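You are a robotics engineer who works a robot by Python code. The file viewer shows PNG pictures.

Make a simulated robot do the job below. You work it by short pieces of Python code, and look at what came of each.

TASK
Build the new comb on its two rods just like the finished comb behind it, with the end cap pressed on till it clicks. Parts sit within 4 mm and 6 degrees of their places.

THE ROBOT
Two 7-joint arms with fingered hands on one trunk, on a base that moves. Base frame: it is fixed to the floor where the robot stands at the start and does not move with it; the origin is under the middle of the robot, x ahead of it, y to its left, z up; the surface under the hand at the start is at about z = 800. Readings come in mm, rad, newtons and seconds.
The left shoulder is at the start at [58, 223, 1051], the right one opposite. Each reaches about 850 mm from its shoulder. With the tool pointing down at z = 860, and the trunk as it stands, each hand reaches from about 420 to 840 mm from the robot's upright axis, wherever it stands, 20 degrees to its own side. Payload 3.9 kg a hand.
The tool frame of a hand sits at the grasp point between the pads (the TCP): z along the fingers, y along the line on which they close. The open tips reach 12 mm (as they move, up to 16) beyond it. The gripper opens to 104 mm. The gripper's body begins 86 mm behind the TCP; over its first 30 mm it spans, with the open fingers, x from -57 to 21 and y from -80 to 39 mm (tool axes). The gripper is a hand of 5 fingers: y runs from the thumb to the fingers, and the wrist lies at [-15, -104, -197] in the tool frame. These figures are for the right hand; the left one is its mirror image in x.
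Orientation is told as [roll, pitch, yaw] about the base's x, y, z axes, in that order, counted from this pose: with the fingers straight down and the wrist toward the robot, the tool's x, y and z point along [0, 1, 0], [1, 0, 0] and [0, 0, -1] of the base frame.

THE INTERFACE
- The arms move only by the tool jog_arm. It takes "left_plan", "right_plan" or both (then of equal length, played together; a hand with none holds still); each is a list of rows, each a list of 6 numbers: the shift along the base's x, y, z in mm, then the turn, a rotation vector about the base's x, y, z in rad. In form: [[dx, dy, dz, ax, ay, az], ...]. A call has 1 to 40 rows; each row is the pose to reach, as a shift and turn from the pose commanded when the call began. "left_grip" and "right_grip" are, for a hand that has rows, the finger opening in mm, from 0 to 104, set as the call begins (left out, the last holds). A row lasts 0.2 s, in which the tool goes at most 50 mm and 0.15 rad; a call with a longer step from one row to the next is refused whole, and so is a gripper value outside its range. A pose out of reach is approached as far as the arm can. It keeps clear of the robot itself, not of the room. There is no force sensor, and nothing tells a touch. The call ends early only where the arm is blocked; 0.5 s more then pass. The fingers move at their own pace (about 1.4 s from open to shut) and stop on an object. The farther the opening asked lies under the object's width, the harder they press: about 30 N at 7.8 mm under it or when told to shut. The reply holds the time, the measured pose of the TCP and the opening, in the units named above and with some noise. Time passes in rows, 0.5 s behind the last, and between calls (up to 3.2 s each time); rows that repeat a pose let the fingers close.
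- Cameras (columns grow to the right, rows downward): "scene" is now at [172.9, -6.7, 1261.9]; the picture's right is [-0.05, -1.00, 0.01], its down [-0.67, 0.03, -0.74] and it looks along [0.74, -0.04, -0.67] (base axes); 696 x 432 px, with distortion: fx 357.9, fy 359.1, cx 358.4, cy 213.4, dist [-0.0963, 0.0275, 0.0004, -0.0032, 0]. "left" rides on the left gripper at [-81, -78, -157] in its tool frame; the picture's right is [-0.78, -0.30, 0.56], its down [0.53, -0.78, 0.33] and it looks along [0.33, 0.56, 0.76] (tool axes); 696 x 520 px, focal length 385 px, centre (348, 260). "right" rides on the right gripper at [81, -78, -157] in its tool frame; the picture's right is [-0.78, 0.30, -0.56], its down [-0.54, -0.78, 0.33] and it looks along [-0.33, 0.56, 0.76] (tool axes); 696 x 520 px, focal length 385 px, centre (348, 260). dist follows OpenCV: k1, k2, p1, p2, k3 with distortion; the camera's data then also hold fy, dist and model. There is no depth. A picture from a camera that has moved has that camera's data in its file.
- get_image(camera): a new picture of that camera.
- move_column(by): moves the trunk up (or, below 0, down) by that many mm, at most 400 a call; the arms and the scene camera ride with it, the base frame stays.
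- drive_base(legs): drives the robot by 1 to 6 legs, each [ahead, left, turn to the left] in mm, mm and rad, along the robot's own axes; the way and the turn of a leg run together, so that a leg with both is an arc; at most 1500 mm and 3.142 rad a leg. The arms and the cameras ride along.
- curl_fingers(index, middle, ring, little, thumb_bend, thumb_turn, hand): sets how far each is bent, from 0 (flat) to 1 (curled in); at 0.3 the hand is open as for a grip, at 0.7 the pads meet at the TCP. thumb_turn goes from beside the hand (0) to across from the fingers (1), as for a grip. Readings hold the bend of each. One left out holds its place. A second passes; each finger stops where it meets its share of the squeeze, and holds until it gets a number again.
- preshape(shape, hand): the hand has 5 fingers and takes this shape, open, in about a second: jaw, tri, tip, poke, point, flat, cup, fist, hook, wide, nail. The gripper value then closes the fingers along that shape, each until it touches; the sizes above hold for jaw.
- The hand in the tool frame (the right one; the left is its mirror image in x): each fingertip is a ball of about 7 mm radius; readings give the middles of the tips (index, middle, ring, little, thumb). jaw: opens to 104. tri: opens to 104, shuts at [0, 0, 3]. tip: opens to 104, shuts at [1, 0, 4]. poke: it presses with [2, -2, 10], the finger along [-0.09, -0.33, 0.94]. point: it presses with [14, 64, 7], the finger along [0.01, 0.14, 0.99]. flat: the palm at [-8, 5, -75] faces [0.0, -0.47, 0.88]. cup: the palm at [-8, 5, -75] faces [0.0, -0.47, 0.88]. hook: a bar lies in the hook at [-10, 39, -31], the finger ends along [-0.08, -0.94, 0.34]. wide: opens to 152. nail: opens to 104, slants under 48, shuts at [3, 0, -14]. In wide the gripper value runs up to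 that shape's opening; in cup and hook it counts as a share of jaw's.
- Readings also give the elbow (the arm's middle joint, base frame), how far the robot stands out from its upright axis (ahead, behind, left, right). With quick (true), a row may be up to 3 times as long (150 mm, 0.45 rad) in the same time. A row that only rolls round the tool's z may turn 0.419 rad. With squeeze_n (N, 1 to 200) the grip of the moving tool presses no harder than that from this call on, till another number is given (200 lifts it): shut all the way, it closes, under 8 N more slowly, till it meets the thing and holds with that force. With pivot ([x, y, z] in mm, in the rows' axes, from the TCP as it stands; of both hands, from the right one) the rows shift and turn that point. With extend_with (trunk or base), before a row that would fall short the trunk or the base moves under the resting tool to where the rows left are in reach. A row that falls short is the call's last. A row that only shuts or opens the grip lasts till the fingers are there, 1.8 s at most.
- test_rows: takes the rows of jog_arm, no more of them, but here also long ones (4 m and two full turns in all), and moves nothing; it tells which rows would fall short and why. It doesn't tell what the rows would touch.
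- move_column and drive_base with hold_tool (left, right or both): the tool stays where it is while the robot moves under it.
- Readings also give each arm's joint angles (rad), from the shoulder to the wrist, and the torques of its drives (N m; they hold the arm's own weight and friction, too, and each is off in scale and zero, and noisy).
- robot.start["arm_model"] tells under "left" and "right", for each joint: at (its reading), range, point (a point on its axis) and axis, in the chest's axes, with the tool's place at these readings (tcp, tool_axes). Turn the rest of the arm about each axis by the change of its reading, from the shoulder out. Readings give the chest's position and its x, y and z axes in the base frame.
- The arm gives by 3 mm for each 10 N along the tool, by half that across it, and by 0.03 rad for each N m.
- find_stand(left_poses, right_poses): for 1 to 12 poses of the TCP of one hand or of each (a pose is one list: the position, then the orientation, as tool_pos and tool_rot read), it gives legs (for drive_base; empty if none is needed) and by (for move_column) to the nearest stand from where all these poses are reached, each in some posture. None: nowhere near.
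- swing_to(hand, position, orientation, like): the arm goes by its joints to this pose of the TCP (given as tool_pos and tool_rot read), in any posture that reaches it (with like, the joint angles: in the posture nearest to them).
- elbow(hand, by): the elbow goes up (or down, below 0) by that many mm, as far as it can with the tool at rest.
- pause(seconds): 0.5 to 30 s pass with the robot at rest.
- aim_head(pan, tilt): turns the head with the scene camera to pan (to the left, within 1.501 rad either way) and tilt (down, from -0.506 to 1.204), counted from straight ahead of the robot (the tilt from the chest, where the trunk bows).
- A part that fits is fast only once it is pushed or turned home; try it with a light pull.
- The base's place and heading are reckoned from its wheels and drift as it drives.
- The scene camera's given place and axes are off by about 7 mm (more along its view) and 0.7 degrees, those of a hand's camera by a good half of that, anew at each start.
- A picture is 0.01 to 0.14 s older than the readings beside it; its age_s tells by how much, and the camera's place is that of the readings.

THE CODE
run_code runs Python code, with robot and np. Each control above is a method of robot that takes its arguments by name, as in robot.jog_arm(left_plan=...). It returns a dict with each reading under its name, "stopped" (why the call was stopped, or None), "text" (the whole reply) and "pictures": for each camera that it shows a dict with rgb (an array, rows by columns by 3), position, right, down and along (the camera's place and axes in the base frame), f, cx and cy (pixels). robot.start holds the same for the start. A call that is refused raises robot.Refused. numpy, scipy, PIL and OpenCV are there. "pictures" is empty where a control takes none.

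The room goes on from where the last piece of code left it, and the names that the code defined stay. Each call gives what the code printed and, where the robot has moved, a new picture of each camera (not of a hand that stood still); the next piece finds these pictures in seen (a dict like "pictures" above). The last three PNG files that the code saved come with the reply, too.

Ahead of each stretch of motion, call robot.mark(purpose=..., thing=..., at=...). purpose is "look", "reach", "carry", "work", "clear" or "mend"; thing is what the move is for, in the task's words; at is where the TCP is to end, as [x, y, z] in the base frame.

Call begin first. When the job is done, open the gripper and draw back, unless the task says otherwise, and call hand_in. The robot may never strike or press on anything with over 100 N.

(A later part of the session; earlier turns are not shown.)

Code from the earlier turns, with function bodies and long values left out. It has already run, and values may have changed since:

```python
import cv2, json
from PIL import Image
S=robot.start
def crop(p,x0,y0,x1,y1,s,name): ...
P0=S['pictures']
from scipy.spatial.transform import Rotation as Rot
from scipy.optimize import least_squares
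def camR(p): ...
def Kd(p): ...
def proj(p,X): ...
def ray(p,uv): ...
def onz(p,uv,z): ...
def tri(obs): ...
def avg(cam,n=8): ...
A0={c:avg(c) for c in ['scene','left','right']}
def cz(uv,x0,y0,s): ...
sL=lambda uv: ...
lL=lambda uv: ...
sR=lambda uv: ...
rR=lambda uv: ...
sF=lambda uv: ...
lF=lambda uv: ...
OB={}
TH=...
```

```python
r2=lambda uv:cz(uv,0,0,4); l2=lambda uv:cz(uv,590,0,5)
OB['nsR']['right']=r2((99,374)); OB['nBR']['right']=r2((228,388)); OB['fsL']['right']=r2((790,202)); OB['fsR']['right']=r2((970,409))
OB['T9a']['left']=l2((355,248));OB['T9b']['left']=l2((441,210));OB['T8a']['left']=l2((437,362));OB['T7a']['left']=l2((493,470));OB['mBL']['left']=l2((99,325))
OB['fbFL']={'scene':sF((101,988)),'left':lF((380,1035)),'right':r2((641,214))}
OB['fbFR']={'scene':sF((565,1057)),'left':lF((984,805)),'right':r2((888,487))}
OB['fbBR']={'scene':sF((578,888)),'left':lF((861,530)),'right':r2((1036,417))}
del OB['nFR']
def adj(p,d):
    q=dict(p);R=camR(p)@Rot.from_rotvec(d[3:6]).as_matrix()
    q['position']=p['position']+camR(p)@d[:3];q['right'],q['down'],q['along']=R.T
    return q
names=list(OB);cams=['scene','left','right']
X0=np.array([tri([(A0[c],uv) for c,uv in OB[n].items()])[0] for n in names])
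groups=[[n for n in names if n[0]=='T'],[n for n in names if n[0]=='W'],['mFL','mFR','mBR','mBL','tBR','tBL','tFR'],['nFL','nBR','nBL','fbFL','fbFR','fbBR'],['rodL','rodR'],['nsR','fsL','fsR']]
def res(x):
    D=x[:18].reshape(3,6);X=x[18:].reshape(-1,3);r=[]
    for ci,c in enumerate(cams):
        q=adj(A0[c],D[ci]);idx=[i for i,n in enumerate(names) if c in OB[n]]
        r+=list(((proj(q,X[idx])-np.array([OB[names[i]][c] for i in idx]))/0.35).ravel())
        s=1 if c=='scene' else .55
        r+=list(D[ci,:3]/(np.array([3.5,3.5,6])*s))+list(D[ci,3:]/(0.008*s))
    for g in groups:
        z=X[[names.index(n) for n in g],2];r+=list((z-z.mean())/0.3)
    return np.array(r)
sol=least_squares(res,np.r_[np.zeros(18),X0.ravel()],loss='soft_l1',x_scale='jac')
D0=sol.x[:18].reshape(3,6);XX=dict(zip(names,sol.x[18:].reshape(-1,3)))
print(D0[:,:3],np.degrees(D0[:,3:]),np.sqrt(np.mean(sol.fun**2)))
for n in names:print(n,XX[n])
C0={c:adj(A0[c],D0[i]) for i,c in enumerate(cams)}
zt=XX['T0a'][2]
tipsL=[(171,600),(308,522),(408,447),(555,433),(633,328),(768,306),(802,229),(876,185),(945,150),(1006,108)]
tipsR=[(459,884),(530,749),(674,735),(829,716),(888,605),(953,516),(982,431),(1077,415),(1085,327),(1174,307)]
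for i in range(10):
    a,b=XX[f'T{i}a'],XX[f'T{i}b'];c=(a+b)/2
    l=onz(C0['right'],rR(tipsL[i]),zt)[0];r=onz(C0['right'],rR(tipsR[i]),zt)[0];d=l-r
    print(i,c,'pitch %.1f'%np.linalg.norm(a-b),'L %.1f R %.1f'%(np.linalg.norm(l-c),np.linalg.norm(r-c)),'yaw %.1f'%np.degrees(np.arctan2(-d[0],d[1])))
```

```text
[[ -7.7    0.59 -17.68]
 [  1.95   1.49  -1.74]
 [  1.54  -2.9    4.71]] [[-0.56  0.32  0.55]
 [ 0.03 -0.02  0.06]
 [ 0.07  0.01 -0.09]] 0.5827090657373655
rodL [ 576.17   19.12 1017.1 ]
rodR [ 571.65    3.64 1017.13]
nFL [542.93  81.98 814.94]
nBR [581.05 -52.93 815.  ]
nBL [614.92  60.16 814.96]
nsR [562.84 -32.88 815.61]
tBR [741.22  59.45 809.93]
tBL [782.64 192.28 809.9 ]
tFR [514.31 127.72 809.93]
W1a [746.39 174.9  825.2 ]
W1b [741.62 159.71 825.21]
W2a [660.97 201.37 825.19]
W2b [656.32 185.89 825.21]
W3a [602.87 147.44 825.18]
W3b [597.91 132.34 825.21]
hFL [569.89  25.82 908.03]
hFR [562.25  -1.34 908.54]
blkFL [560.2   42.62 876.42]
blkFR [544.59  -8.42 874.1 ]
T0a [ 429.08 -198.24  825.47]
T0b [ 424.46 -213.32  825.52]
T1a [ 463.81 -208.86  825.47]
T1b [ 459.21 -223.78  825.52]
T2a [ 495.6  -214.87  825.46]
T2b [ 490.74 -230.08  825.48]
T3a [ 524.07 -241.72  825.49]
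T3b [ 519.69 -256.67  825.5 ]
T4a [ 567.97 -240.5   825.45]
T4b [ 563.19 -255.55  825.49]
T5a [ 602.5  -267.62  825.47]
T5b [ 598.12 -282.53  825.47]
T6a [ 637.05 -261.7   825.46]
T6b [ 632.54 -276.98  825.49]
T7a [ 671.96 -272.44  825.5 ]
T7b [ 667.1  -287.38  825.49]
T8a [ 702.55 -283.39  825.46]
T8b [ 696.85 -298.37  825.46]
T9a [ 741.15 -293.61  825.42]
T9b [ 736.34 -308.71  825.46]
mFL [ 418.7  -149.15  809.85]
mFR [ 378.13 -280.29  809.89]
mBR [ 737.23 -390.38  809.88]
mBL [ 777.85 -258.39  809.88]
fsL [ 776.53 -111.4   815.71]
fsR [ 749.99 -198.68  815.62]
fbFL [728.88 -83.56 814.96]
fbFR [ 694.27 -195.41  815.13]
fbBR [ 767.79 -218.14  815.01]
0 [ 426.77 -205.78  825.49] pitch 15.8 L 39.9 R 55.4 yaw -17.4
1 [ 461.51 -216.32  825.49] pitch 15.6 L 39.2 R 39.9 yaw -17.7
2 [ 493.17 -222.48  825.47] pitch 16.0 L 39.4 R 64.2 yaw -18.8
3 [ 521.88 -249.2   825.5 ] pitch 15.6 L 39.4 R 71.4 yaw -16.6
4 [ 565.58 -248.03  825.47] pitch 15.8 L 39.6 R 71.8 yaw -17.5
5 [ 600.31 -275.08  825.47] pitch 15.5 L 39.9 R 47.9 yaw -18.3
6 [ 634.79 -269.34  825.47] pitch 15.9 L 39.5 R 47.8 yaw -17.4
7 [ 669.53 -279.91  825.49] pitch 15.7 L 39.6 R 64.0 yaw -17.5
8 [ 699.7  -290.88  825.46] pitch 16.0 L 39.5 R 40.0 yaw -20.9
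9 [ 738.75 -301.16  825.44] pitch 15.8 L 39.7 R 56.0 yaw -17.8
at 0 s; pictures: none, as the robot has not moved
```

```python
yawT=np.radians(-17.1);U=np.array([np.cos(yawT),np.sin(yawT),0]);V=np.array([-np.sin(yawT),np.cos(yawT),0]);Z=np.array([0,0,1.])
def onplane(p,uv,X,n):
    v=ray(p,uv);t=((X-p['position'])@n)/(v@n);return p['position']+v*t[:,None]
Fc=(XX['fsL']+XX['fsR'])/2
print('Fc',Fc)
tipsS=[(768,251),(722,295),(679,336),(635,375),(595,412),(585,455),(610,504),(636,547),(664,592),(687,635)]
tipsSL=[(264,192),(259,242),(254,289),(251,333),(247,373),(244,416),(241,457),(236,497),(232,538),(228,575)]
for a,b in zip(tipsS,tipsSL):
    X=onplane(C0['scene'],sF(a),Fc,U)[0];Y=onplane(C0['scene'],sF(b),Fc,U)[0];print(round((X-Fc)@V,1),round(X[2],1),round((Y-Fc)@V,1),round(Y[2],1))
print('left cam front face edges')
for a in [(298,70),(305,98),(316,124),(324,149),(332,177),(340,204),(347,229),(355,254),(362,277),(372,302),(380,325),(388,347),(395,368),(402,393),(409,413),(417,435),(423,455),(430,476),(437,497),(443,515)]:
    X=onplane(C0['left'],lF(a),Fc-7*U,U)[0];print(round((X-Fc)@V,1),round(X[2],1))
for a in [(392,110),(520,121),(386,148),(517,160),(378,199),(512,211)]:
    print('cap',[(round((X-Fc)@V,1),round(X[2],1)) for X in (onplane(C0['scene'],sF(a),Fc-7*U,U)[0],onplane(C0['scene'],sF(a),Fc+7*U,U)[0])])
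for uv in [(241,137),(400,157),(578,184)]:
    X=onz(C0['scene'],uv,808)[0];print('table back',X,X@U)
print('T9 u',XX['T9a']@U,'Fc u',Fc@U)
for uv in [(126,266),(640,368)]:
    X=onz(C0['scene'],uv,808)[0];print('table front',X,X@U)
def contrast(p,g=0.6):
    im=p['rgbf'] if 'rgbf' in p else p['rgb'].astype(float)
    return (255*(np.clip(im,0,255)/255)**g).astype(np.uint8)
crop(contrast(A0['left']),335,230,425,400,9,'a.png')
crop(contrast(A0['left']),455,0,605,110,9,'b.png')
crop(contrast(A0['scene']),200,60,696,260,3,'c.png')
```

```text
Fc [ 763.26 -155.04  815.67]
-72.9 1007.7 39.6 1007.7
-64.8 996.3 39.8 995.7
-57.1 985.3 40.1 984.2
-48.9 974.5 39.9 973.3
-41.4 964.2 40.1 963.1
-40.7 953.0 40.0 952.0
-48.4 941.3 39.9 941.2
-56.2 931.0 40.2 930.3
-64.7 920.1 40.4 919.1
-72.1 909.3 40.6 908.7
left cam front face edges
13.0 1009.0
13.4 1003.8
13.1 998.3
13.1 993.3
13.4 987.6
13.5 981.9
13.7 976.6
13.8 971.1
13.9 966.0
13.7 960.0
13.7 954.5
13.6 949.1
13.6 944.0
13.9 937.8
13.8 932.7
13.8 926.8
13.9 921.6
13.9 915.8
13.9 910.0
14.0 904.9
cap [(np.float64(12.5), np.float64(1032.4)), (np.float64(13.4), np.float64(1027.0))]
cap [(np.float64(-15.2), np.float64(1033.1)), (np.float64(-14.9), np.float64(1027.7))]
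cap [(np.float64(12.9), np.float64(1023.8)), (np.float64(13.8), np.float64(1018.2))]
cap [(np.float64(-15.7), np.float64(1024.4)), (np.float64(-15.4), np.float64(1018.8))]
cap [(np.float64(13.4), np.float64(1012.0)), (np.float64(14.4), np.float64(1006.1))]
cap [(np.float64(-16.1), np.float64(1012.8)), (np.float64(-15.9), np.float64(1006.9))]
table back [966.4  248.14 808.  ] 850.7140475798341
table back [ 852.58 -139.78  808.  ] 855.9871095807728
table back [ 732.95 -523.29  808.  ] 854.4161297312377
T9 u 794.71873111726 Fc u 775.1039709262008
table front [555.78 371.29 808.  ] 422.0419536272214
table front [ 329.36 -401.19  808.  ] 432.76544536527484
at 0 s; pictures: a.png, b.png, c.png
```

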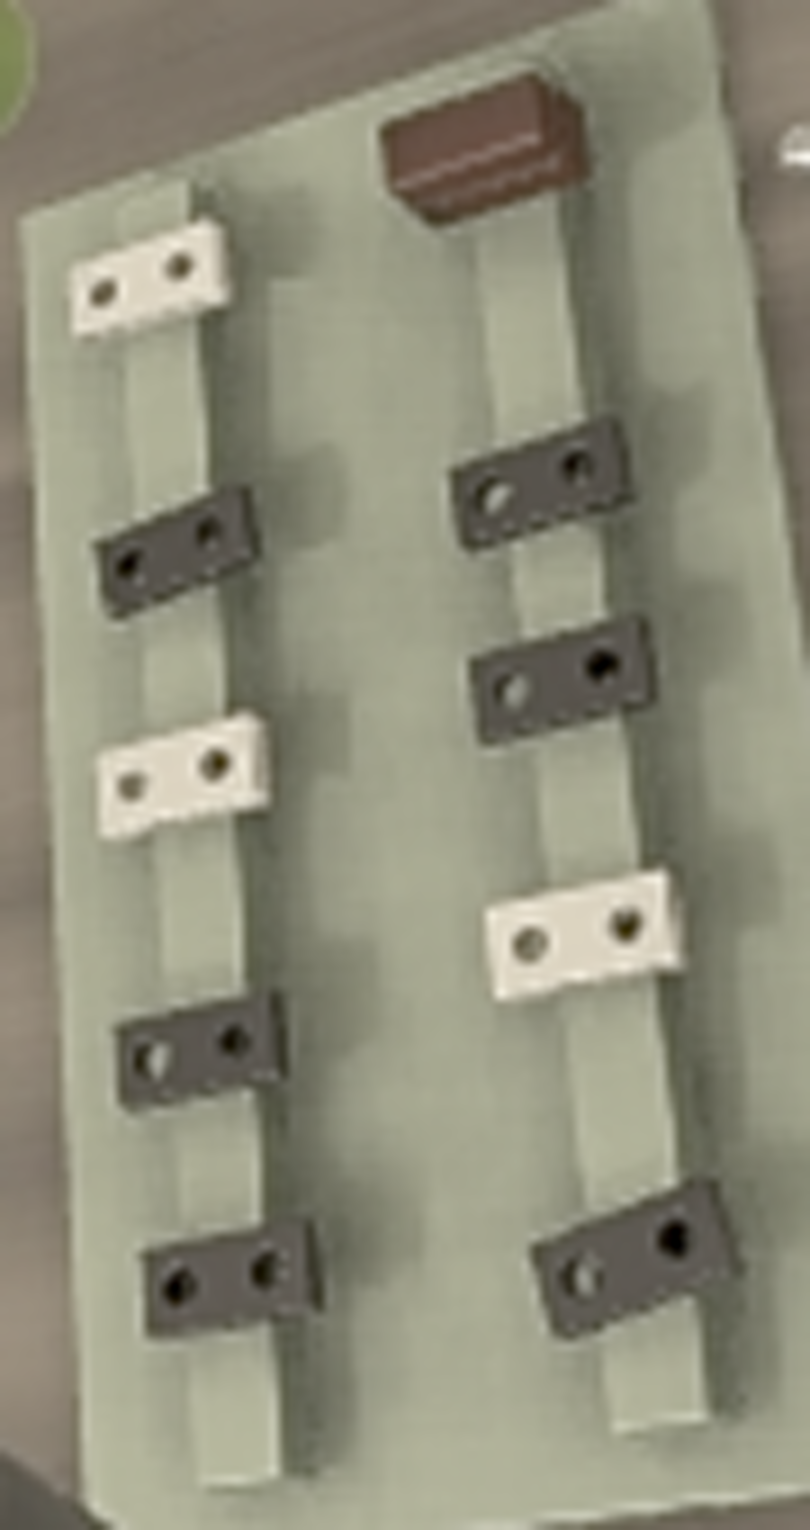

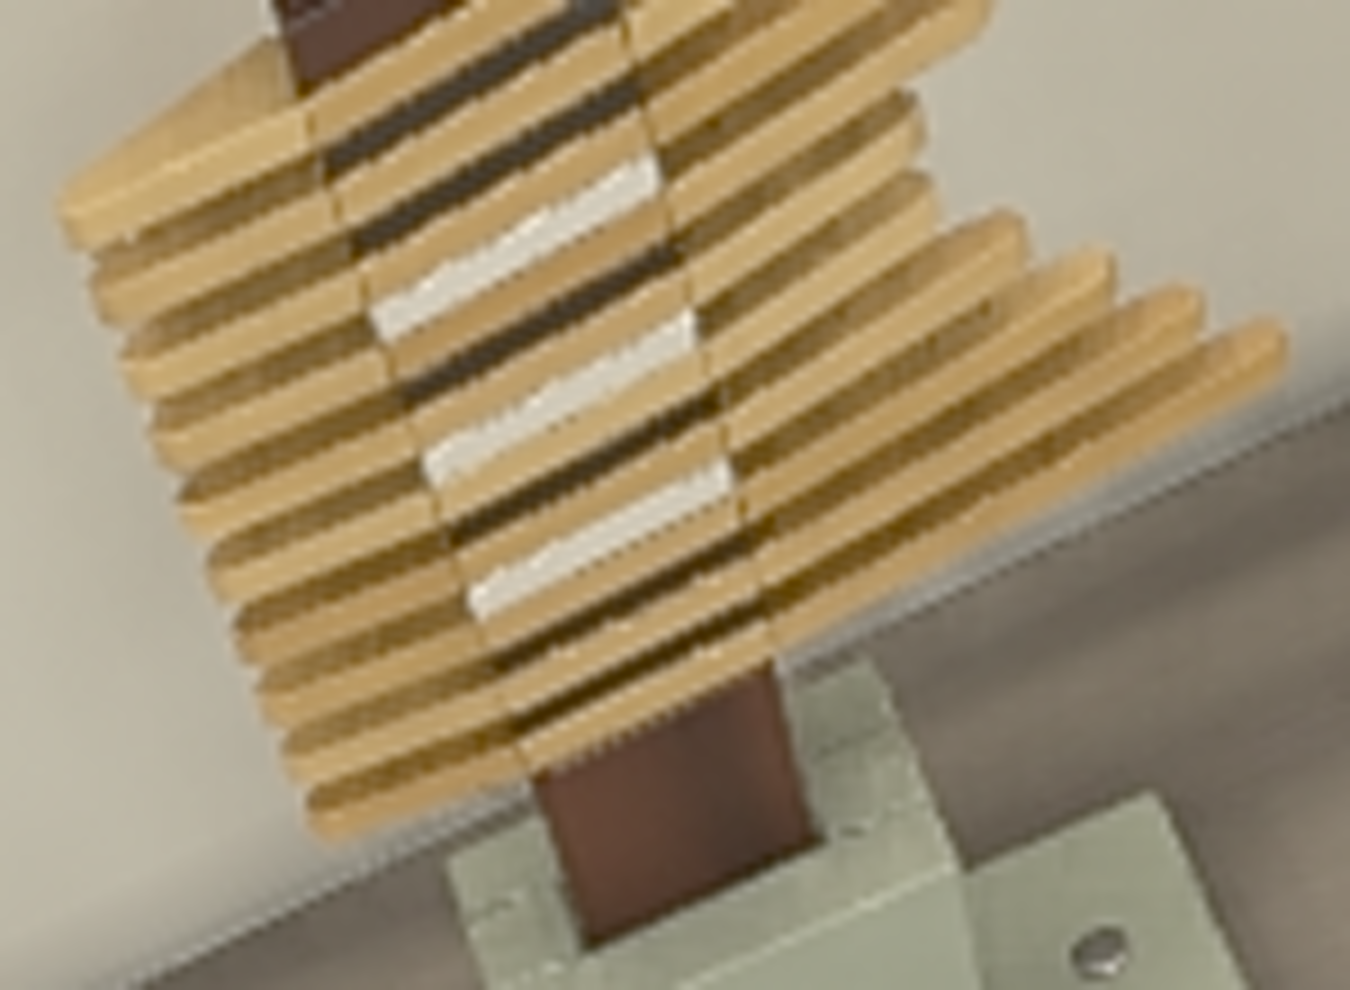

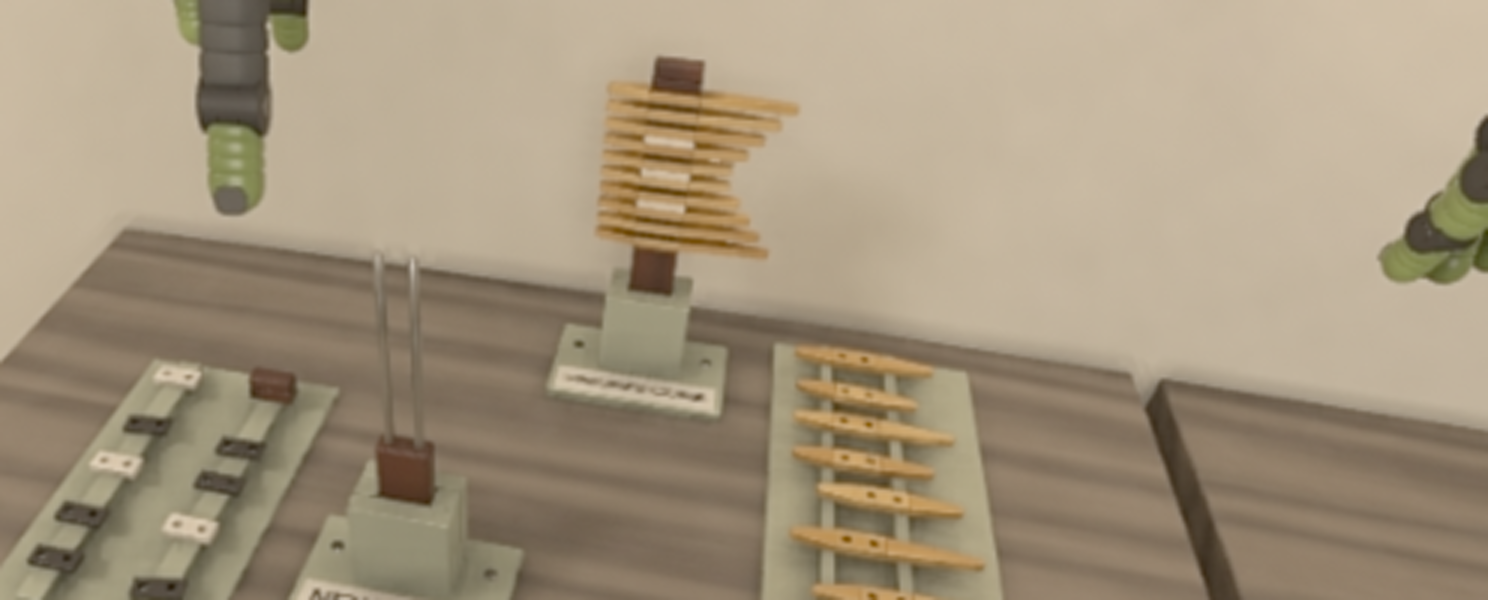

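```python
R0=np.array([[0,1,0],[1,0,0],[0,0,-1.]]).T
def Rtool(rpy): return Rot.from_euler('xyz',rpy).as_matrix()@R0
def tips_world(r,h):
    return np.array(r[h+'_tool_pos'])+np.array(r[h+'_fingertips'])@Rtool(r[h+'_tool_rot']).T
def view(p,x0,y0,x1,y1,s,name,pts=[],circ=[],lines=[],g=0.7):
    im=contrast(p,g)
    c=cv2.resize(np.ascontiguousarray(im[y0:y1,x0:x1]),None,fx=s,fy=s,interpolation=cv2.INTER_CUBIC)
    f=lambda uv:(np.array(uv)-[x0,y0]+.5)*s-.5
    I=lambda a:tuple(int(round(v*16)) for v in a)
    for uv in pts: cv2.circle(c,I(f(uv)),32,(255,0,0),-1,cv2.LINE_AA,4)
    for uv,r in circ: cv2.circle(c,I(f(uv)),int(r*s*16),(255,0,255),1,cv2.LINE_AA,4)
    for L in lines:
        cv2.polylines(c,[np.round(f(L)*16).astype(np.int32)],False,(0,255,255),1,cv2.LINE_AA,4)
    if name: Image.fromarray(c).save(name)
    return c
def ball(p,X,r=7,n=40):
    d=X-p['position'];L=np.linalg.norm(d);d=d/L;a=np.cross(d,[0.1,0.2,1]);a/=np.linalg.norm(a);b=np.cross(d,a)
    t=np.linspace(0,2*np.pi,n);return proj(p,X+r*(np.outer(np.cos(t),a)+np.outer(np.sin(t),b)))
tl,tr=tips_world(S,'left'),tips_world(S,'right')
view(C0['left'],210,180,430,500,4,'a.png',lines=[ball(C0['left'],X) for X in tl])
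view(C0['right'],250,190,470,515,4,'b.png',lines=[ball(C0['right'],X) for X in tr])
c1=view(C0['scene'],210,10,330,140,6,None,lines=[ball(C0['scene'],X) for X in tl]);c2=view(C0['scene'],636,50,696,180,6,None,lines=[ball(C0['scene'],X) for X in tr])
Image.fromarray(np.hstack([c1,c2])).save('c.png')
rodc=(XX['rodL']+XX['rodR'])/2
def tr_(h,poses,r=S):
    p0=np.array(r[h+'_tool_pos']);y0=r[h+'_tool_rot'][2]
    rows=[list(np.array(p[:3])-p0)+[0,0,np.radians(p[3])-y0] for p in poses]
    return robot.test_rows(**{h+'_plan':[[float(v) for v in x] for x in rows]})['text']
print(tr_('right',[[522,-249,870,-17],[522,-249,827,-17],[522,-249,1050,-17],[574,11,1050,-17],[574,11,980,-17],[574,11,1050,-17],[574,-200,1050,-17],[739,-301,827,-17],[427,-206,827,-17]]))
print(tr_('left',[[550,160,1050,-50],[550,160,900,-107],[550,160,827,-107],[550,160,1050,-107],[574,11,1050,-107],[574,11,980,-107],[574,11,1050,-107],[600,200,1050,-107],[744,167,827,-107],[720,90,827,-107],[570,220,827,-107]]))
```

```text
right hand would fall short: row 4, 5, 6, 7, 8 (row 4: joint 2 at its end (1 is at the shoulder); short by 154.0 mm and 0.0 rad; another posture of the arm reaches the last pose; with extend_with the robot looks for a place from which the rows are in reach)
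right fingertips at the last pose, as now bent (base frame): [[484.0, -216.0, 825.0], [480.0, -233.0, 824.0], [475.0, -249.0, 828.0], [468.0, -263.0, 847.0], [370.0, -188.0, 826.0]]
left hand would fall short: row 9, 10, 11 (row 9: joint 6 at its end (1 is at the shoulder); short by 229.0 mm and 0.0 rad; another posture of the arm reaches the last pose; with extend_with the robot looks for a place from which the rows are in reach)
left fingertips at the last pose, as now bent (base frame): [[546.0, 167.0, 825.0], [562.0, 161.0, 824.0], [578.0, 156.0, 828.0], [594.0, 154.0, 847.0], [586.0, 278.0, 826.0]]
at 0 s; pictures: scene, a.png, b.png, c.png
```

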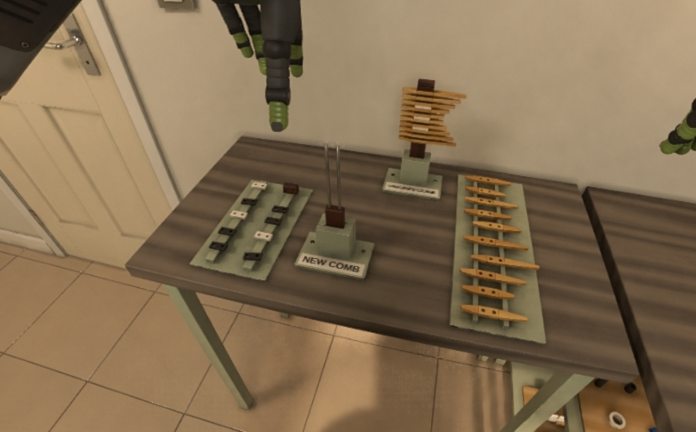

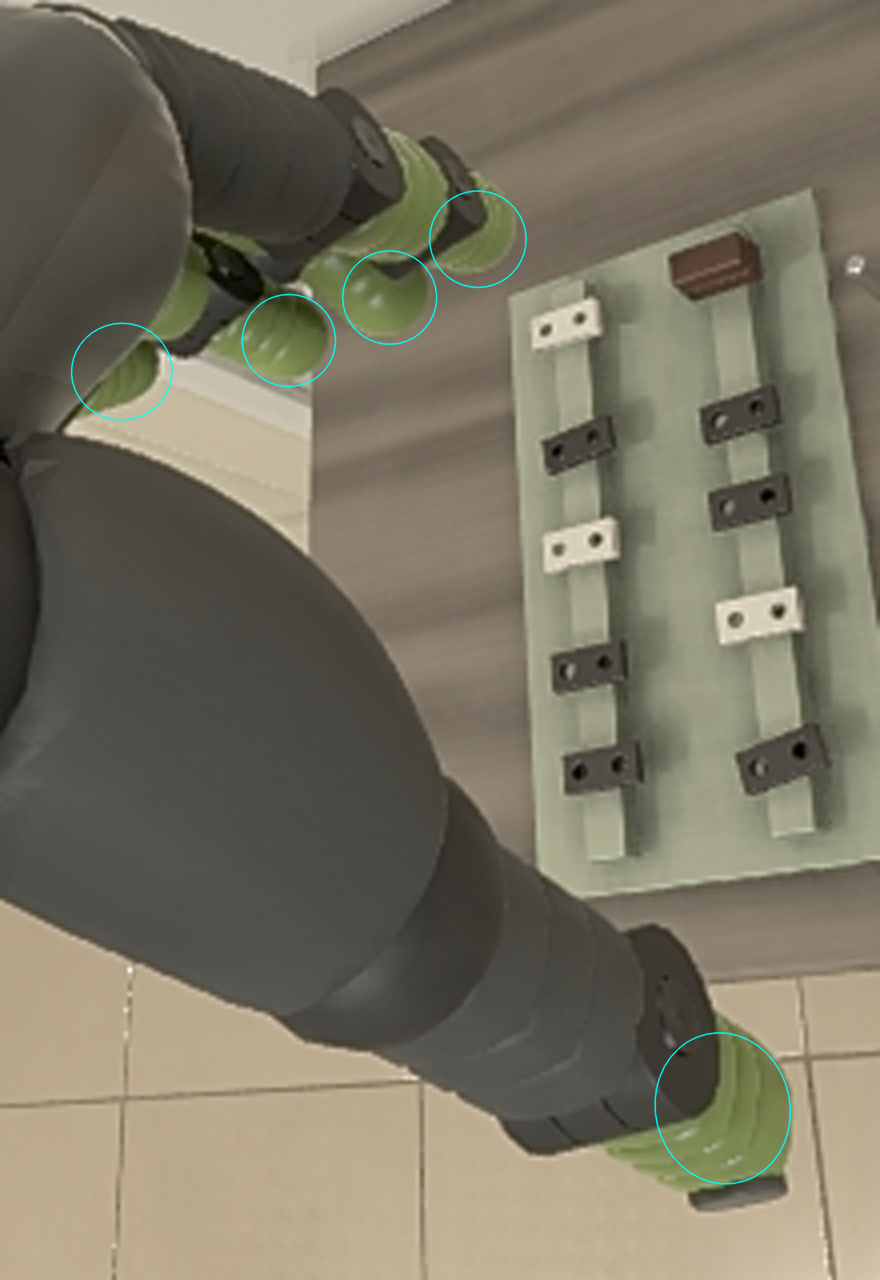

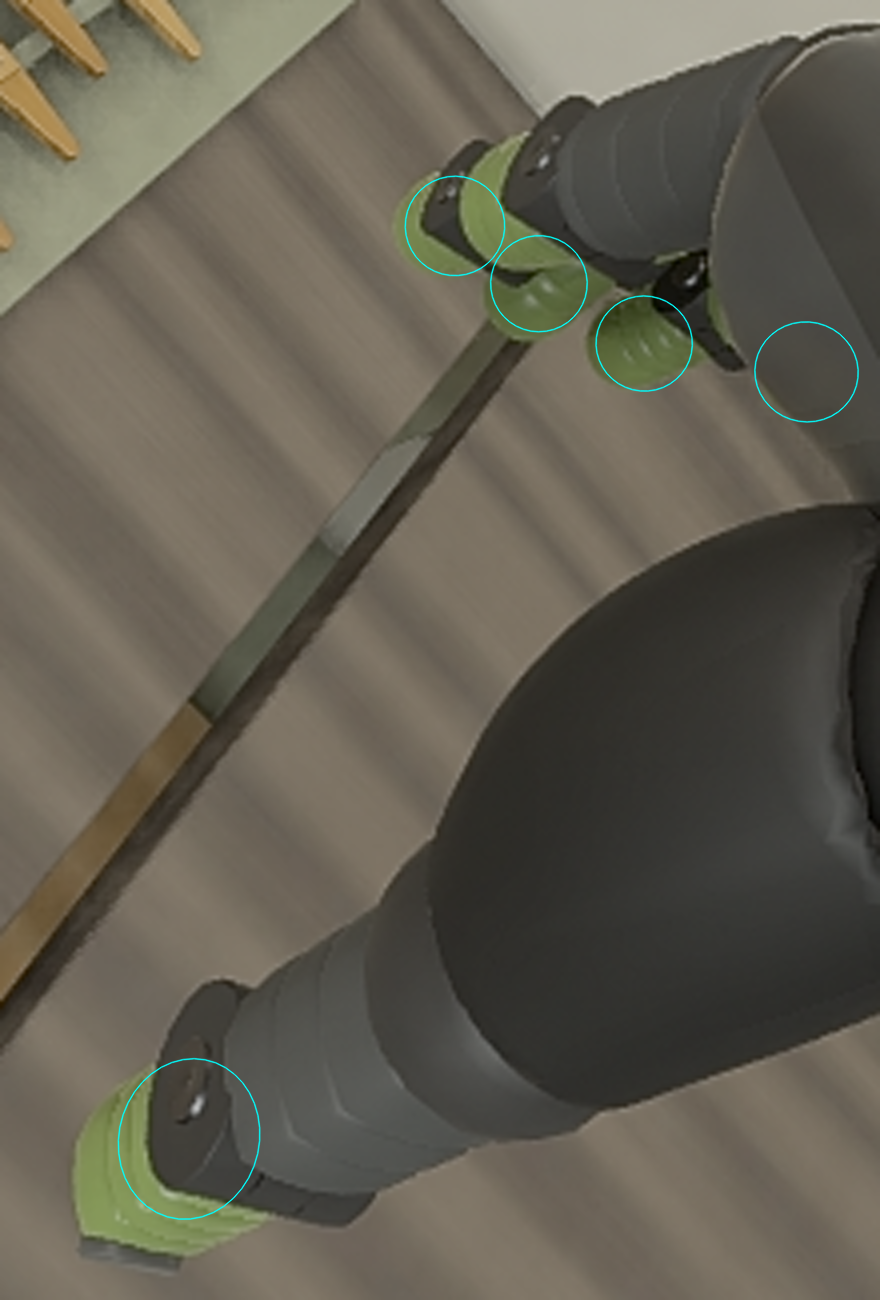

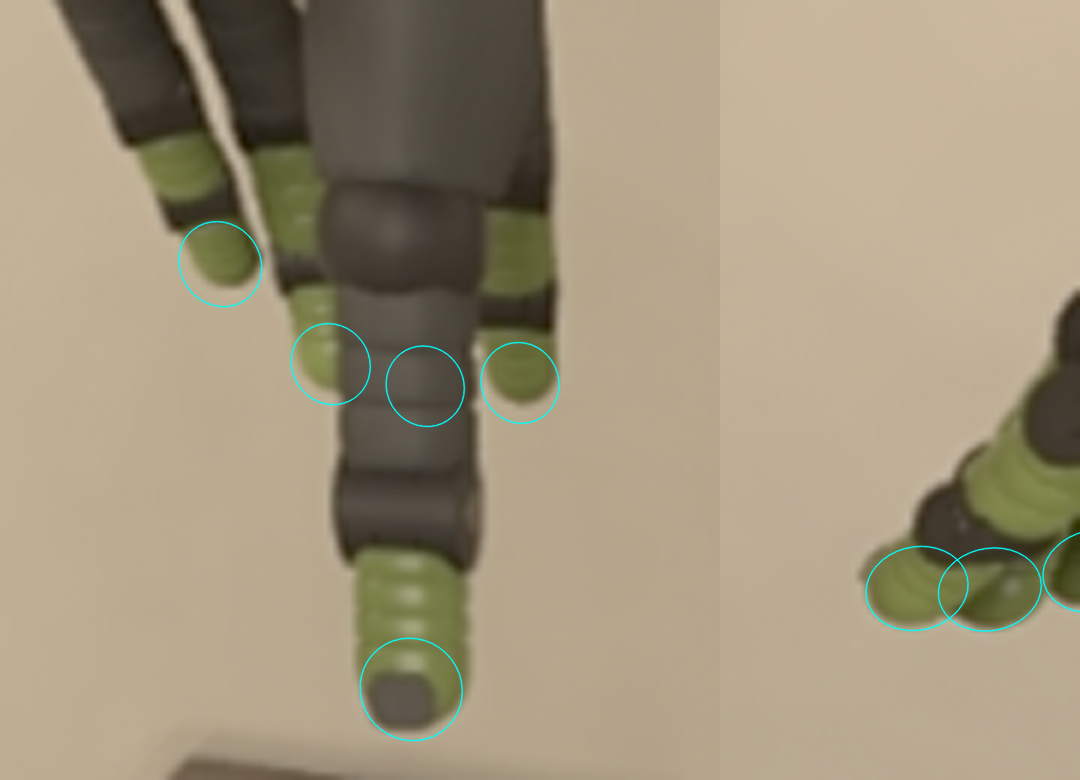

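```python
AM=S['arm_model']
def rodr(a,t):
    K=np.array([[0,-a[2],a[1]],[a[2],0,-a[0]],[-a[1],a[0],0]]);return np.eye(3)+np.sin(t)*K+(1-np.cos(t))*K@K
def fk(h,q,cp,cR):
    m=AM[h];R=np.eye(3);t=np.zeros(3);ax=[];pt=[]
    for i in range(7):
        a=np.array(m['axis'][i]);a=a/np.linalg.norm(a);p=np.array(m['point'][i])
        ax.append(cR@(R@a));pt.append(cp+cR@(R@p+t))
        Ri=rodr(a,q[i]-m['at'][i]);t=R@(p-Ri@p)+t;R=R@Ri
    P=cp+cR@(R@np.array(m['tcp'])+t);Rt=cR@R@np.array(m['tool_axes']).T
    return P,Rt,np.array(ax),np.array(pt)
def ik(h,P,Rt,q0,cp,cR,it=60):
    rg=np.array(AM[h]['range']);q=np.array(q0,float);mid=rg.mean(1);hw=(rg[:,1]-rg[:,0])/2
    for k in range(it):
        p,R,ax,pt=fk(h,q,cp,cR)
        e=np.r_[(P-p)/300,Rot.from_matrix(Rt@R.T).as_rotvec()]
        J=np.vstack([np.cross(ax,p-pt).T/300,ax.T])
        Jp=J.T@np.linalg.inv(J@J.T+1e-4*np.eye(6))
        mg=np.minimum(q-rg[:,0],rg[:,1]-q);g=-np.sign(q-mid)*np.exp(-mg/0.2)*0.25
        dq=Jp@e+(np.eye(7)-Jp@J)@g*(k<it-8)
        dq*=min(1,0.4/np.abs(dq).max());q=np.clip(q+dq,rg[:,0],rg[:,1])
    p,R,ax,pt=fk(h,q,cp,cR)
    return q,np.linalg.norm(P-p)+300*np.linalg.norm(Rot.from_matrix(Rt@R.T).as_rotvec()),np.minimum(q-rg[:,0],rg[:,1]-q),pt
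cp=np.array(S['chest position']);cR=np.array(S['chest axes']).T
def chk(h,poses,dcp=(0,0,0),pr=True):
    q=S[h+'_joint angles'];out=[]
    for p in poses:
        q,e,mg,pt=ik(h,np.array(p[:3],float),Rtool([0,0,np.radians(p[3])]),q,cp+dcp,cR)
        out.append(mg.min() if e<2 else -e/100)
        if pr:print(h,p,'err %.1f'%e,'q',q,'marg %.2f j%d'%(mg.min(),mg.argmin()+1),'elbow',pt[3].round())
    return np.array(out)
RP=[[522,-249,827,-17],[522,-249,1050,-17],[574,11,1050,-17],[574,11,980,-17],[739,-301,827,-17],[427,-206,827,-17]]
LP=[[550,160,900,-107],[550,160,827,-107],[574,11,1050,-107],[574,11,980,-107],[744,167,827,-107],[720,90,827,-107],[570,220,827,-107]]
chk('right',RP);chk('left',LP)
print(robot.find_stand(left_poses=[p[:3]+[0,0,float(np.radians(p[3]))] for p in LP],right_poses=[p[:3]+[0,0,float(np.radians(p[3]))] for p in RP]))
```

```text
right [522, -249, 827, -17] err 0.0 q [-0.84  2.32  0.76  2.06  1.02 -1.04  1.7 ] marg 0.24 j2 elbow [ 263. -453. 1164.]
right [522, -249, 1050, -17] err 0.0 q [-0.54  2.3   1.09  1.86  1.54 -1.39  1.23] marg 0.27 j2 elbow [ 215. -456. 1220.]
right [574, 11, 1050, -17] err 294.0 q [-0.91  2.57  1.5   1.51  1.41 -1.64  1.56] marg 0.00 j2 elbow [ 310. -384. 1186.]
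right [574, 11, 980, -17] err 282.1 q [-1.03  2.57  1.47  1.6   1.29 -1.6   1.66] marg 0.00 j2 elbow [ 325. -384. 1153.]
right [739, -301, 827, -17] err 83.6 q [-1.15  2.57  0.93  0.96  1.54 -0.79  0.9 ] marg 0.00 j1 elbow [ 336. -388. 1110.]
right [427, -206, 827, -17] err 0.0 q [-0.82  2.33  0.8   2.4   0.94 -1.26  2.  ] marg 0.12 j4 elbow [ 264. -450. 1169.]
left [550, 160, 900, -107] err 0.0 q [ 1.69  0.63 -1.32  1.22  2.07 -1.56 -1.23] marg 0.45 j6 elbow [ 335.  400. 1042.]
left [550, 160, 827, -107] err 0.0 q [ 1.61  0.64 -1.42  1.23  2.07 -1.43 -1.33] marg 0.58 j6 elbow [ 331.  404. 1018.]
left [574, 11, 1050, -107] err 0.0 q [ 2.03  0.14 -1.44  0.7   2.25 -1.67 -1.14] marg 0.34 j6 elbow [ 371.  249. 1148.]
left [574, 11, 980, -107] err 0.0 q [ 1.91  0.22 -1.45  0.89  2.19 -1.53 -1.13] marg 0.47 j6 elbow [ 377.  276. 1108.]
left [744, 167, 827, -107] err 117.6 q [ 1.71  0.1  -1.45  0.09  2.13 -1.74 -1.82] marg 0.05 j4 elbow [ 386.  236. 1045.]
left [720, 90, 827, -107] err 90.1 q [ 1.7  -0.01 -1.44  0.09  2.11 -1.67 -1.74] marg 0.05 j4 elbow [ 386.  200. 1041.]
left [570, 220, 827, -107] err 1964.7 q [-0.85 -0.4  -2.36  0.03  1.18 -1.05 -3.  ] marg 0.00 j2 elbow [-201.   82.  907.]
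{'stopped': None, 'text': 'legs: [[150.0, 0.0, 0.0], [0.0, 0.0, -0.524]]\nby: 0.0', 'legs': [[150.0, 0.0, 0.0], [0.0, 0.0, -0.524]], 'by': 0.0, 'pictures': {}}
at 0 s; pictures: scene
```

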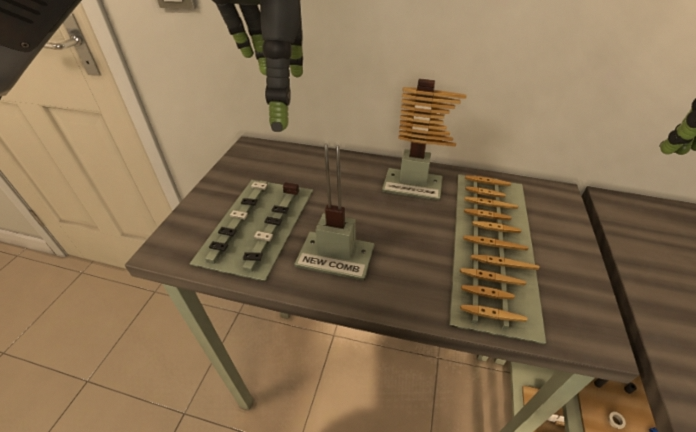

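```python
import time
def uv2(u,v,z): return u*U+v*V+z*Z
for n in ['rodL','rodR','W1a','W3a','T0a','T9a','tBL','tFR']: print(n,XX[n]@U,XX[n]@V)
SP={'B1':(132,783),'x':0}
l3=lambda uv:cz(uv,335,230,9)
SPH={'W1':((103,292),(179,265)),'B1':((127,565),(207,531)),'W2':((132,786),(216,764)),'B2':((151,1059),(234,1041)),'B3':((178,1287),(267,1270)),'B4':((492,496),(577,465)),'B5':((512,690),(602,664)),'W3':((531,943),(627,925)),'B6':((580,1275),(676,1239))}
SPP={}
for n,(a,b) in SPH.items():
    a,b=onz(C0['left'],[l3(a),l3(b)],825.3);d=a-b;SPP[n]=np.r_[(a+b)/2,np.degrees(np.arctan2(-d[0],d[1]))];print(n,SPP[n],np.linalg.norm(d).round(1),(a+b)@U/2,(a+b)@V/2)
def standchk(h,poses,bx,by,th,dz,q0):
    Rb=Rot.from_euler('z',np.radians(th)).as_matrix();c=Rb@cp+[bx,by,dz];R=Rb@cR;out=[];qs=[]
    for p in poses:
        q,e,mg,pt=ik(h,np.array(p[:3],float),Rtool([0,0,np.radians(p[3])]),q0,c,R,it=35)
        out.append(mg.min() if e<2 else -e/100);qs.append(q)
    return np.array(out),np.array(qs)
RP=[[522,-249,827,-17],[574,11,1060,-17],[574,11,980,-17],[739,-301,827,-17],[427,-206,827,-17],[522,-249,1050,-17]]
LP=[[550,160,827,-107],[574,11,1060,-107],[574,11,980,-107],[744,167,827,-107],[720,90,827,-107],[570,220,827,-107]]
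t=time.time()
for st in [(0,0,0,0),(100,0,0,0),(140,0,0,0),(140,0,-17,0),(140,-40,-17,0),(150,0,-30,0),(140,0,-10,60),(140,0,-17,60),(140,0,-17,120),(160,30,-17,60)]:
    print(st,'R',standchk('right',RP,*st,[1.6,.6,-1.4,1.6,1.4,-1.5,.6])[0],'Rb',standchk('right',RP,*st,[-.5,2.2,.9,1.8,1.4,-1.3,1.3])[0],'L',standchk('left',LP,*st,[1.69,0.63,-1.32,1.22,2.07,-1.56,-1.23])[0])
print(time.time()-t)
```

```text
rodL 545.0743465900641 187.68914251451338
rodR 545.3087776506817 171.56801028125494
W1a 661.9669947001858 386.63842990493924
W3a 532.8691007536992 318.19395009715015
T0a 468.40116079134236 -63.312288516385806
T9a 794.71873111726 -62.701261232587576
tBL 691.506983876555 413.90656339876693
tFR 454.02206534378695 273.29907397887075
W1 [744.2  167.48 825.3  -16.33] 15.9 662.0535230848786 378.8974063804642
B1 [695.4  180.72 825.3  -10.59] 16.3 611.5181424856771 377.2017585736339
W2 [658.51 193.65 825.3  -16.78] 16.3 572.4524328326085 378.72038095639255
B2 [615.61 206.71 825.3  -16.72] 15.5 527.6179700483995 378.58371309004855
B3 [581.05 214.5  825.3  -16.12] 16.1 492.28765559757477 375.86656839713544
B4 [668.89 117.17 825.3  -13.04] 15.2 604.8658741690541 308.67500384313865
B5 [637.95 126.74 825.3  -15.37] 15.5 572.4775223777298 308.72166650362266
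W3 [600.38 139.62 825.3  -18.47] 15.9 532.7853745480328 309.9798946737545
B6 [554.92 151.65 825.3   -6.96] 15.8 485.79934566409526 308.116888665102
(0, 0, 0, 0) R [0.46 0.4  0.43 0.9  0.12 0.36] Rb [ 0.24 -2.97 -2.82 -0.84  0.12  0.27] L [ 0.57  0.31  0.45 -1.1  -0.86  0.47]
(100, 0, 0, 0) R [ 0.09  0.39  0.42  0.77 -1.48  0.28] Rb [ 0.09 -2.3  -2.28  0.14 -1.64  0.33] L [0.7  0.49 0.61 0.   0.49 0.6 ]
(140, 0, 0, 0) R [-0.28  0.38  0.42  0.73 -2.49  0.21] Rb [-0.32 -2.14 -2.2   0.21 -2.79  0.21] L [0.61 0.53 0.65 0.46 0.58 0.65]
(140, 0, -17, 0) R [ 0.19  0.33  0.32  0.78 -0.82  0.41] Rb [ 0.08 -3.85 -4.03 -1.2  -0.88  0.15] L [0.38 0.54 0.57 0.55 0.67 0.51]
(140, -40, -17, 0) R [ 0.2   0.22  0.2   0.75 -0.55  0.41] Rb [-0.1  -4.49 -4.73 -1.69 -1.24  0.05] L [0.41 0.49 0.55 0.51 0.63 0.57]
(150, 0, -30, 0) R [0.34 0.14 0.12 0.54 0.01 0.48] Rb [-0.66 -4.86 -5.18 -3.35 -0.83 -0.44] L [0.23 0.5  0.37 0.64 0.76 0.38]
(140, 0, -10, 60) R [ 0.14  0.44  0.42  0.84 -1.05  0.21] Rb [ 0.14 -3.26 -3.49 -0.3  -1.13  0.21] L [0.5  0.64 0.62 0.59 0.71 0.63]
(140, 0, -17, 60) R [ 0.23  0.33  0.3   0.87 -0.45  0.3 ] Rb [ 0.02 -3.97 -4.27 -1.68 -0.82  0.16] L [0.42 0.6  0.51 0.64 0.76 0.55]
(140, 0, -17, 120) R [0.31 0.31 0.29 0.84 0.04 0.22] Rb [-0.48 -4.19 -4.55 -2.34 -1.37  0.15] L [0.49 0.53 0.49 0.71 0.83 0.62]
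(160, 30, -17, 60) R [ 0.17  0.43  0.4   0.88 -0.99  0.24] Rb [ 0.12 -3.33 -3.62 -0.98 -1.07  0.24] L [0.33 0.56 0.47 0.71 0.81 0.44]
8.079360485076904
at 0 s; pictures: none, as the robot has not moved
```

```python
print('left leg foot',[(onz(C0['scene'],(246,408),0)[0]@a).round() for a in (U,V)])
for uv in [(575,378),(545,400),(528,425)]:
    print('right leg',[(np.round([X@U,X@V,X[2]])) for X in [onplane(C0['scene'],uv,uv2(u,0,0),U)[0] for u in (450,480)]])
RP=[[522,-249,827,-17],[574,11,1060,-17],[574,11,980,-17],[739,-301,827,-17],[427,-206,827,-17],[427,-206,880,-17]]
LP=[[555,152,827,-97],[574,11,1060,-107],[574,11,980,-107],[744,167,827,-107],[722,98,827,-107],[581,214,827,-107]]
for bx in (60,80,100):
  for by in (0,50):
    for th in (0,-12,-22):
      for dz in (0,):
        a=standchk('right',RP,bx,by,th,dz,[1.6,.6,-1.4,1.6,1.4,-1.5,.6])[0];b=standchk('left',LP,bx,by,th,dz,[1.69,0.63,-1.32,1.22,2.07,-1.56,-1.23])[0]
        print(bx,by,th,dz,a,b,round(min(a.min(),b.min()),2))
print(tr_('left',[[550,160,900,-107],[744,167,827,-107]]))
```

```text
left leg foot [np.float64(470.0), np.float64(509.0)]
right leg [array([ 450., -240.,  714.]), array([ 480., -269.,  657.])]
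right leg [array([ 450., -230.,  613.]), array([ 480., -258.,  547.])]
right leg [array([ 450., -244.,  481.]), array([ 480., -274.,  401.])]
60 0 0 0 [ 0.24  0.39  0.42  0.81 -0.56 -0.54] [ 0.76  0.43  0.55 -0.45 -0.21  0.55] -0.56
60 0 -12 0 [0.41 0.34 0.36 0.78 0.08 0.08] [0.71 0.46 0.58 0.28 0.48 0.6 ] 0.08
60 0 -22 0 [0.57 0.14 0.16 0.43 0.22 0.22] [0.58 0.46 0.59 0.42 0.54 0.66] 0.14
60 50 0 0 [ 0.26  0.39  0.42  0.87 -0.62 -0.58] [ 0.81  0.46  0.58 -0.45 -0.26  0.6 ] -0.62
60 50 -12 0 [0.43 0.43 0.46 0.84 0.07 0.07] [0.7  0.5  0.62 0.35 0.51 0.66] 0.07
60 50 -22 0 [0.58 0.28 0.3  0.47 0.21 0.21] [0.56 0.5  0.63 0.48 0.58 0.72] 0.21
80 0 0 0 [ 0.16  0.39  0.42  0.79 -1.01 -0.97] [ 0.78  0.46  0.58 -0.24  0.23  0.57] -1.01
80 0 -12 0 [0.34 0.37 0.38 0.84 0.01 0.01] [0.63 0.48 0.61 0.41 0.53 0.63] 0.01
80 0 -22 0 [0.49 0.17 0.18 0.53 0.15 0.15] [0.5  0.47 0.61 0.47 0.58 0.69] 0.15
80 50 0 0 [ 0.19  0.39  0.42  0.85 -1.09 -1.01] [ 0.81  0.49  0.61 -0.23 -0.09  0.63] -1.09
80 50 -12 0 [0.35 0.43 0.46 0.88 0.   0.  ] [0.62 0.52 0.65 0.46 0.57 0.69] 0.0
80 50 -22 0 [0.5  0.31 0.33 0.58 0.14 0.14] [0.48 0.52 0.66 0.52 0.62 0.68] 0.14
100 0 0 0 [ 0.09  0.39  0.42  0.77 -1.48 -1.4 ] [0.73 0.49 0.61 0.   0.48 0.6 ] -1.48
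100 0 -12 0 [ 0.26  0.39  0.39  0.81 -0.37 -0.36] [0.55 0.5  0.63 0.46 0.57 0.66] -0.37
100 0 -22 0 [0.41 0.2  0.2  0.61 0.08 0.08] [0.43 0.49 0.63 0.51 0.62 0.65] 0.08
100 50 0 0 [ 0.12  0.39  0.42  0.83 -1.59 -1.45] [0.72 0.52 0.64 0.13 0.51 0.66] -1.59
100 50 -12 0 [ 0.28  0.43  0.46  0.86 -0.45 -0.44] [0.53 0.55 0.67 0.51 0.61 0.71] -0.45
100 50 -22 0 [0.43 0.34 0.35 0.67 0.07 0.07] [0.4  0.54 0.68 0.56 0.66 0.6 ] 0.07
left hand would fall short: row 2 (row 2: the arm is stretched; short by 106.0 mm and 0.0 rad; no clear posture reaches the last pose from here; it does with the base 100.0 mm ahead and 0.0 to the left and the trunk moved by -150.0; with extend_with the robot looks for a place from which the rows are in reach)
left fingertips at the last pose, as now bent (base frame): [[720.0, 114.0, 825.0], [736.0, 108.0, 824.0], [752.0, 103.0, 828.0], [768.0, 101.0, 847.0], [760.0, 225.0, 826.0]]
at 0 s; pictures: scene
```

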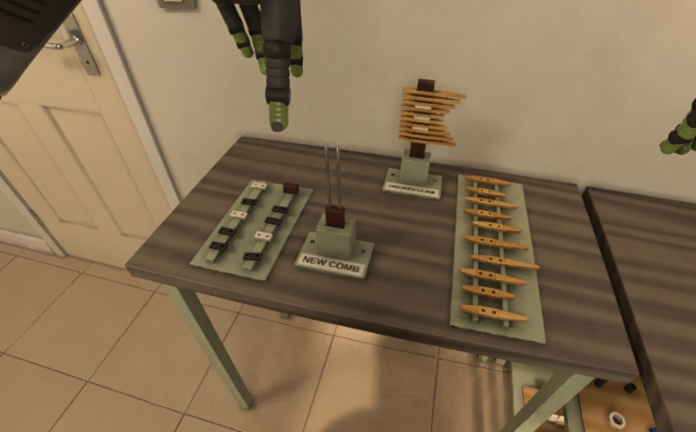

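```python
for bx,by,th,dz in [(40,60,-17,0),(50,60,-17,0),(50,60,-20,0),(30,60,-20,0),(40,80,-20,0),(50,80,-22,0),(50,60,-18,40),(60,60,-18,80)]:
        a,qa=standchk('right',RP,bx,by,th,dz,[1.6,.6,-1.4,1.6,1.4,-1.5,.6]);b,qb=standchk('left',LP,bx,by,th,dz,[1.69,0.63,-1.32,1.22,2.07,-1.56,-1.23])
        print(bx,by,th,dz,a,b,round(min(a.min(),b.min()),2))
        if (bx,by,th)==(40,80,-20):print(qa,qb,sep='\n')
```

```text
40 60 -17 0 [0.59 0.38 0.4  0.54 0.21 0.21] [0.71 0.49 0.61 0.29 0.51 0.67] 0.21
50 60 -17 0 [0.55 0.4  0.42 0.63 0.17 0.17] [0.67 0.5  0.63 0.42 0.54 0.68] 0.17
50 60 -20 0 [0.6  0.33 0.35 0.5  0.22 0.22] [0.62 0.5  0.63 0.44 0.56 0.7 ] 0.22
30 60 -20 0 [ 0.68  0.29  0.32 -0.19  0.29  0.29] [0.71 0.48 0.6  0.29 0.5  0.67] -0.19
40 80 -20 0 [0.65 0.37 0.39 0.09 0.26 0.26] [0.67 0.5  0.63 0.43 0.54 0.7 ] 0.09
[[ 1.6   0.74 -1.48  1.86  0.9  -1.3   1.14]
 [ 2.23 -0.03 -1.54  1.3   1.42 -1.54  1.29]
 [ 2.07 -0.01 -1.57  1.44  1.26 -1.5   1.41]
 [ 1.68 -0.07 -1.31  0.13  1.19 -0.91  0.18]
 [ 1.63  0.84 -1.55  2.25  0.84 -1.45  1.4 ]
 [ 1.78  0.84 -1.52  2.25  1.01 -1.49  1.38]]
[[ 1.5   1.18 -1.35  1.85  1.92 -1.1  -0.79]
 [ 2.01  0.62 -1.33  1.34  2.13 -1.5  -0.67]
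 [ 1.85  0.69 -1.34  1.48  2.04 -1.38 -0.69]
 [ 1.64  0.59 -1.37  0.53  2.05 -1.58 -1.58]
 [ 1.62  0.57 -1.36  0.75  2.03 -1.46 -1.38]
 [ 1.48  1.21 -1.32  1.65  2.07 -1.3  -1.17]]
50 80 -22 0 [0.64 0.34 0.37 0.24 0.25 0.25] [0.6  0.52 0.64 0.48 0.58 0.73] 0.24
50 60 -18 40 [0.58 0.39 0.4  0.57 0.21 0.19] [0.67 0.56 0.69 0.47 0.59 0.76] 0.19
60 60 -18 80 [0.58 0.41 0.41 0.6  0.22 0.17] [0.67 0.64 0.76 0.54 0.65 0.83] 0.17
at 0 s; pictures: none, as the robot has not moved
```

```python
robot.mark(purpose="reach",thing="the comb's parts: stand square to the table",at=[536,-51,1128])
r=robot.drive_base(legs=[[44,73,-0.332]])
print(r['text'])
S1=r
A1={c:avg(c,4) for c in cams}
for c in cams: print(A1[c]['position'],A1[c]['along'])
```

```text
time_s: 1.9
left_tool_pos: [538.3, -42.4, 1128.5]
left_tool_rot: [0.0, 0.003, -0.323]
left_finger_gap: 103.6
left_shape: jaw
left_bend: [0.3, 0.3, 0.3, 0.3, 0.3, 0.97]
left_fingertips: [[-6.4, 57.3, 3.1], [11.0, 58.8, 3.8], [27.7, 60.2, -0.3], [43.5, 57.1, -19.8], [0.2, -59.2, 1.8]]
left_joint angles: [2.028, 0.33, -1.016, 1.655, 1.241, -2.011, 1.155]
left_joint torques: [15.44, -0.96, 5.83, -3.69, -0.49, 0.29, 0.29]
left_elbow: [489.5, 247.1, 1150.8]
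right_tool_pos: [304.4, -372.0, 1098.8]
right_tool_rot: [0.002, -0.001, -0.324]
right_finger_gap: 103.8
right_shape: jaw
right_bend: [0.3, 0.3, 0.3, 0.3, 0.3, 0.97]
right_fingertips: [[5.7, 57.8, 2.5], [-10.8, 59.3, 3.8], [-28.5, 58.5, -0.2], [-43.1, 56.0, -18.9], [-0.9, -58.4, 1.6]]
right_joint angles: [0.476, 2.065, 0.312, 2.098, 1.953, -1.292, 0.634]
right_joint torques: [6.06, 8.7, 5.09, -4.04, -0.73, 0.48, 0.05]
right_elbow: [-80.8, -425.6, 1209.9]
trunk travel left (down, up): [-175.0, 216.0]
robot x, y, heading: [53.0, 62.9, -0.328]
stands out: [568.0, 424.0, 386.0, 590.0]
chest position: [72.6, 57.3, 1056.2]
chest axes: [[0.9346, -0.3137, -0.1677], [0.3183, 0.948, 0.001], [0.1587, -0.0543, 0.9858]]
head pan, tilt: [-0.051, 0.565]
[ 217.1    4.4 1261.7] [ 0.69 -0.28 -0.67]
[ 438.5  -95.1 1285.1] [ 0.63  0.14 -0.76]
[ 257.  -271.2 1255.9] [ 0.42 -0.49 -0.76]
at 2 s; pictures: scene, right, left
```

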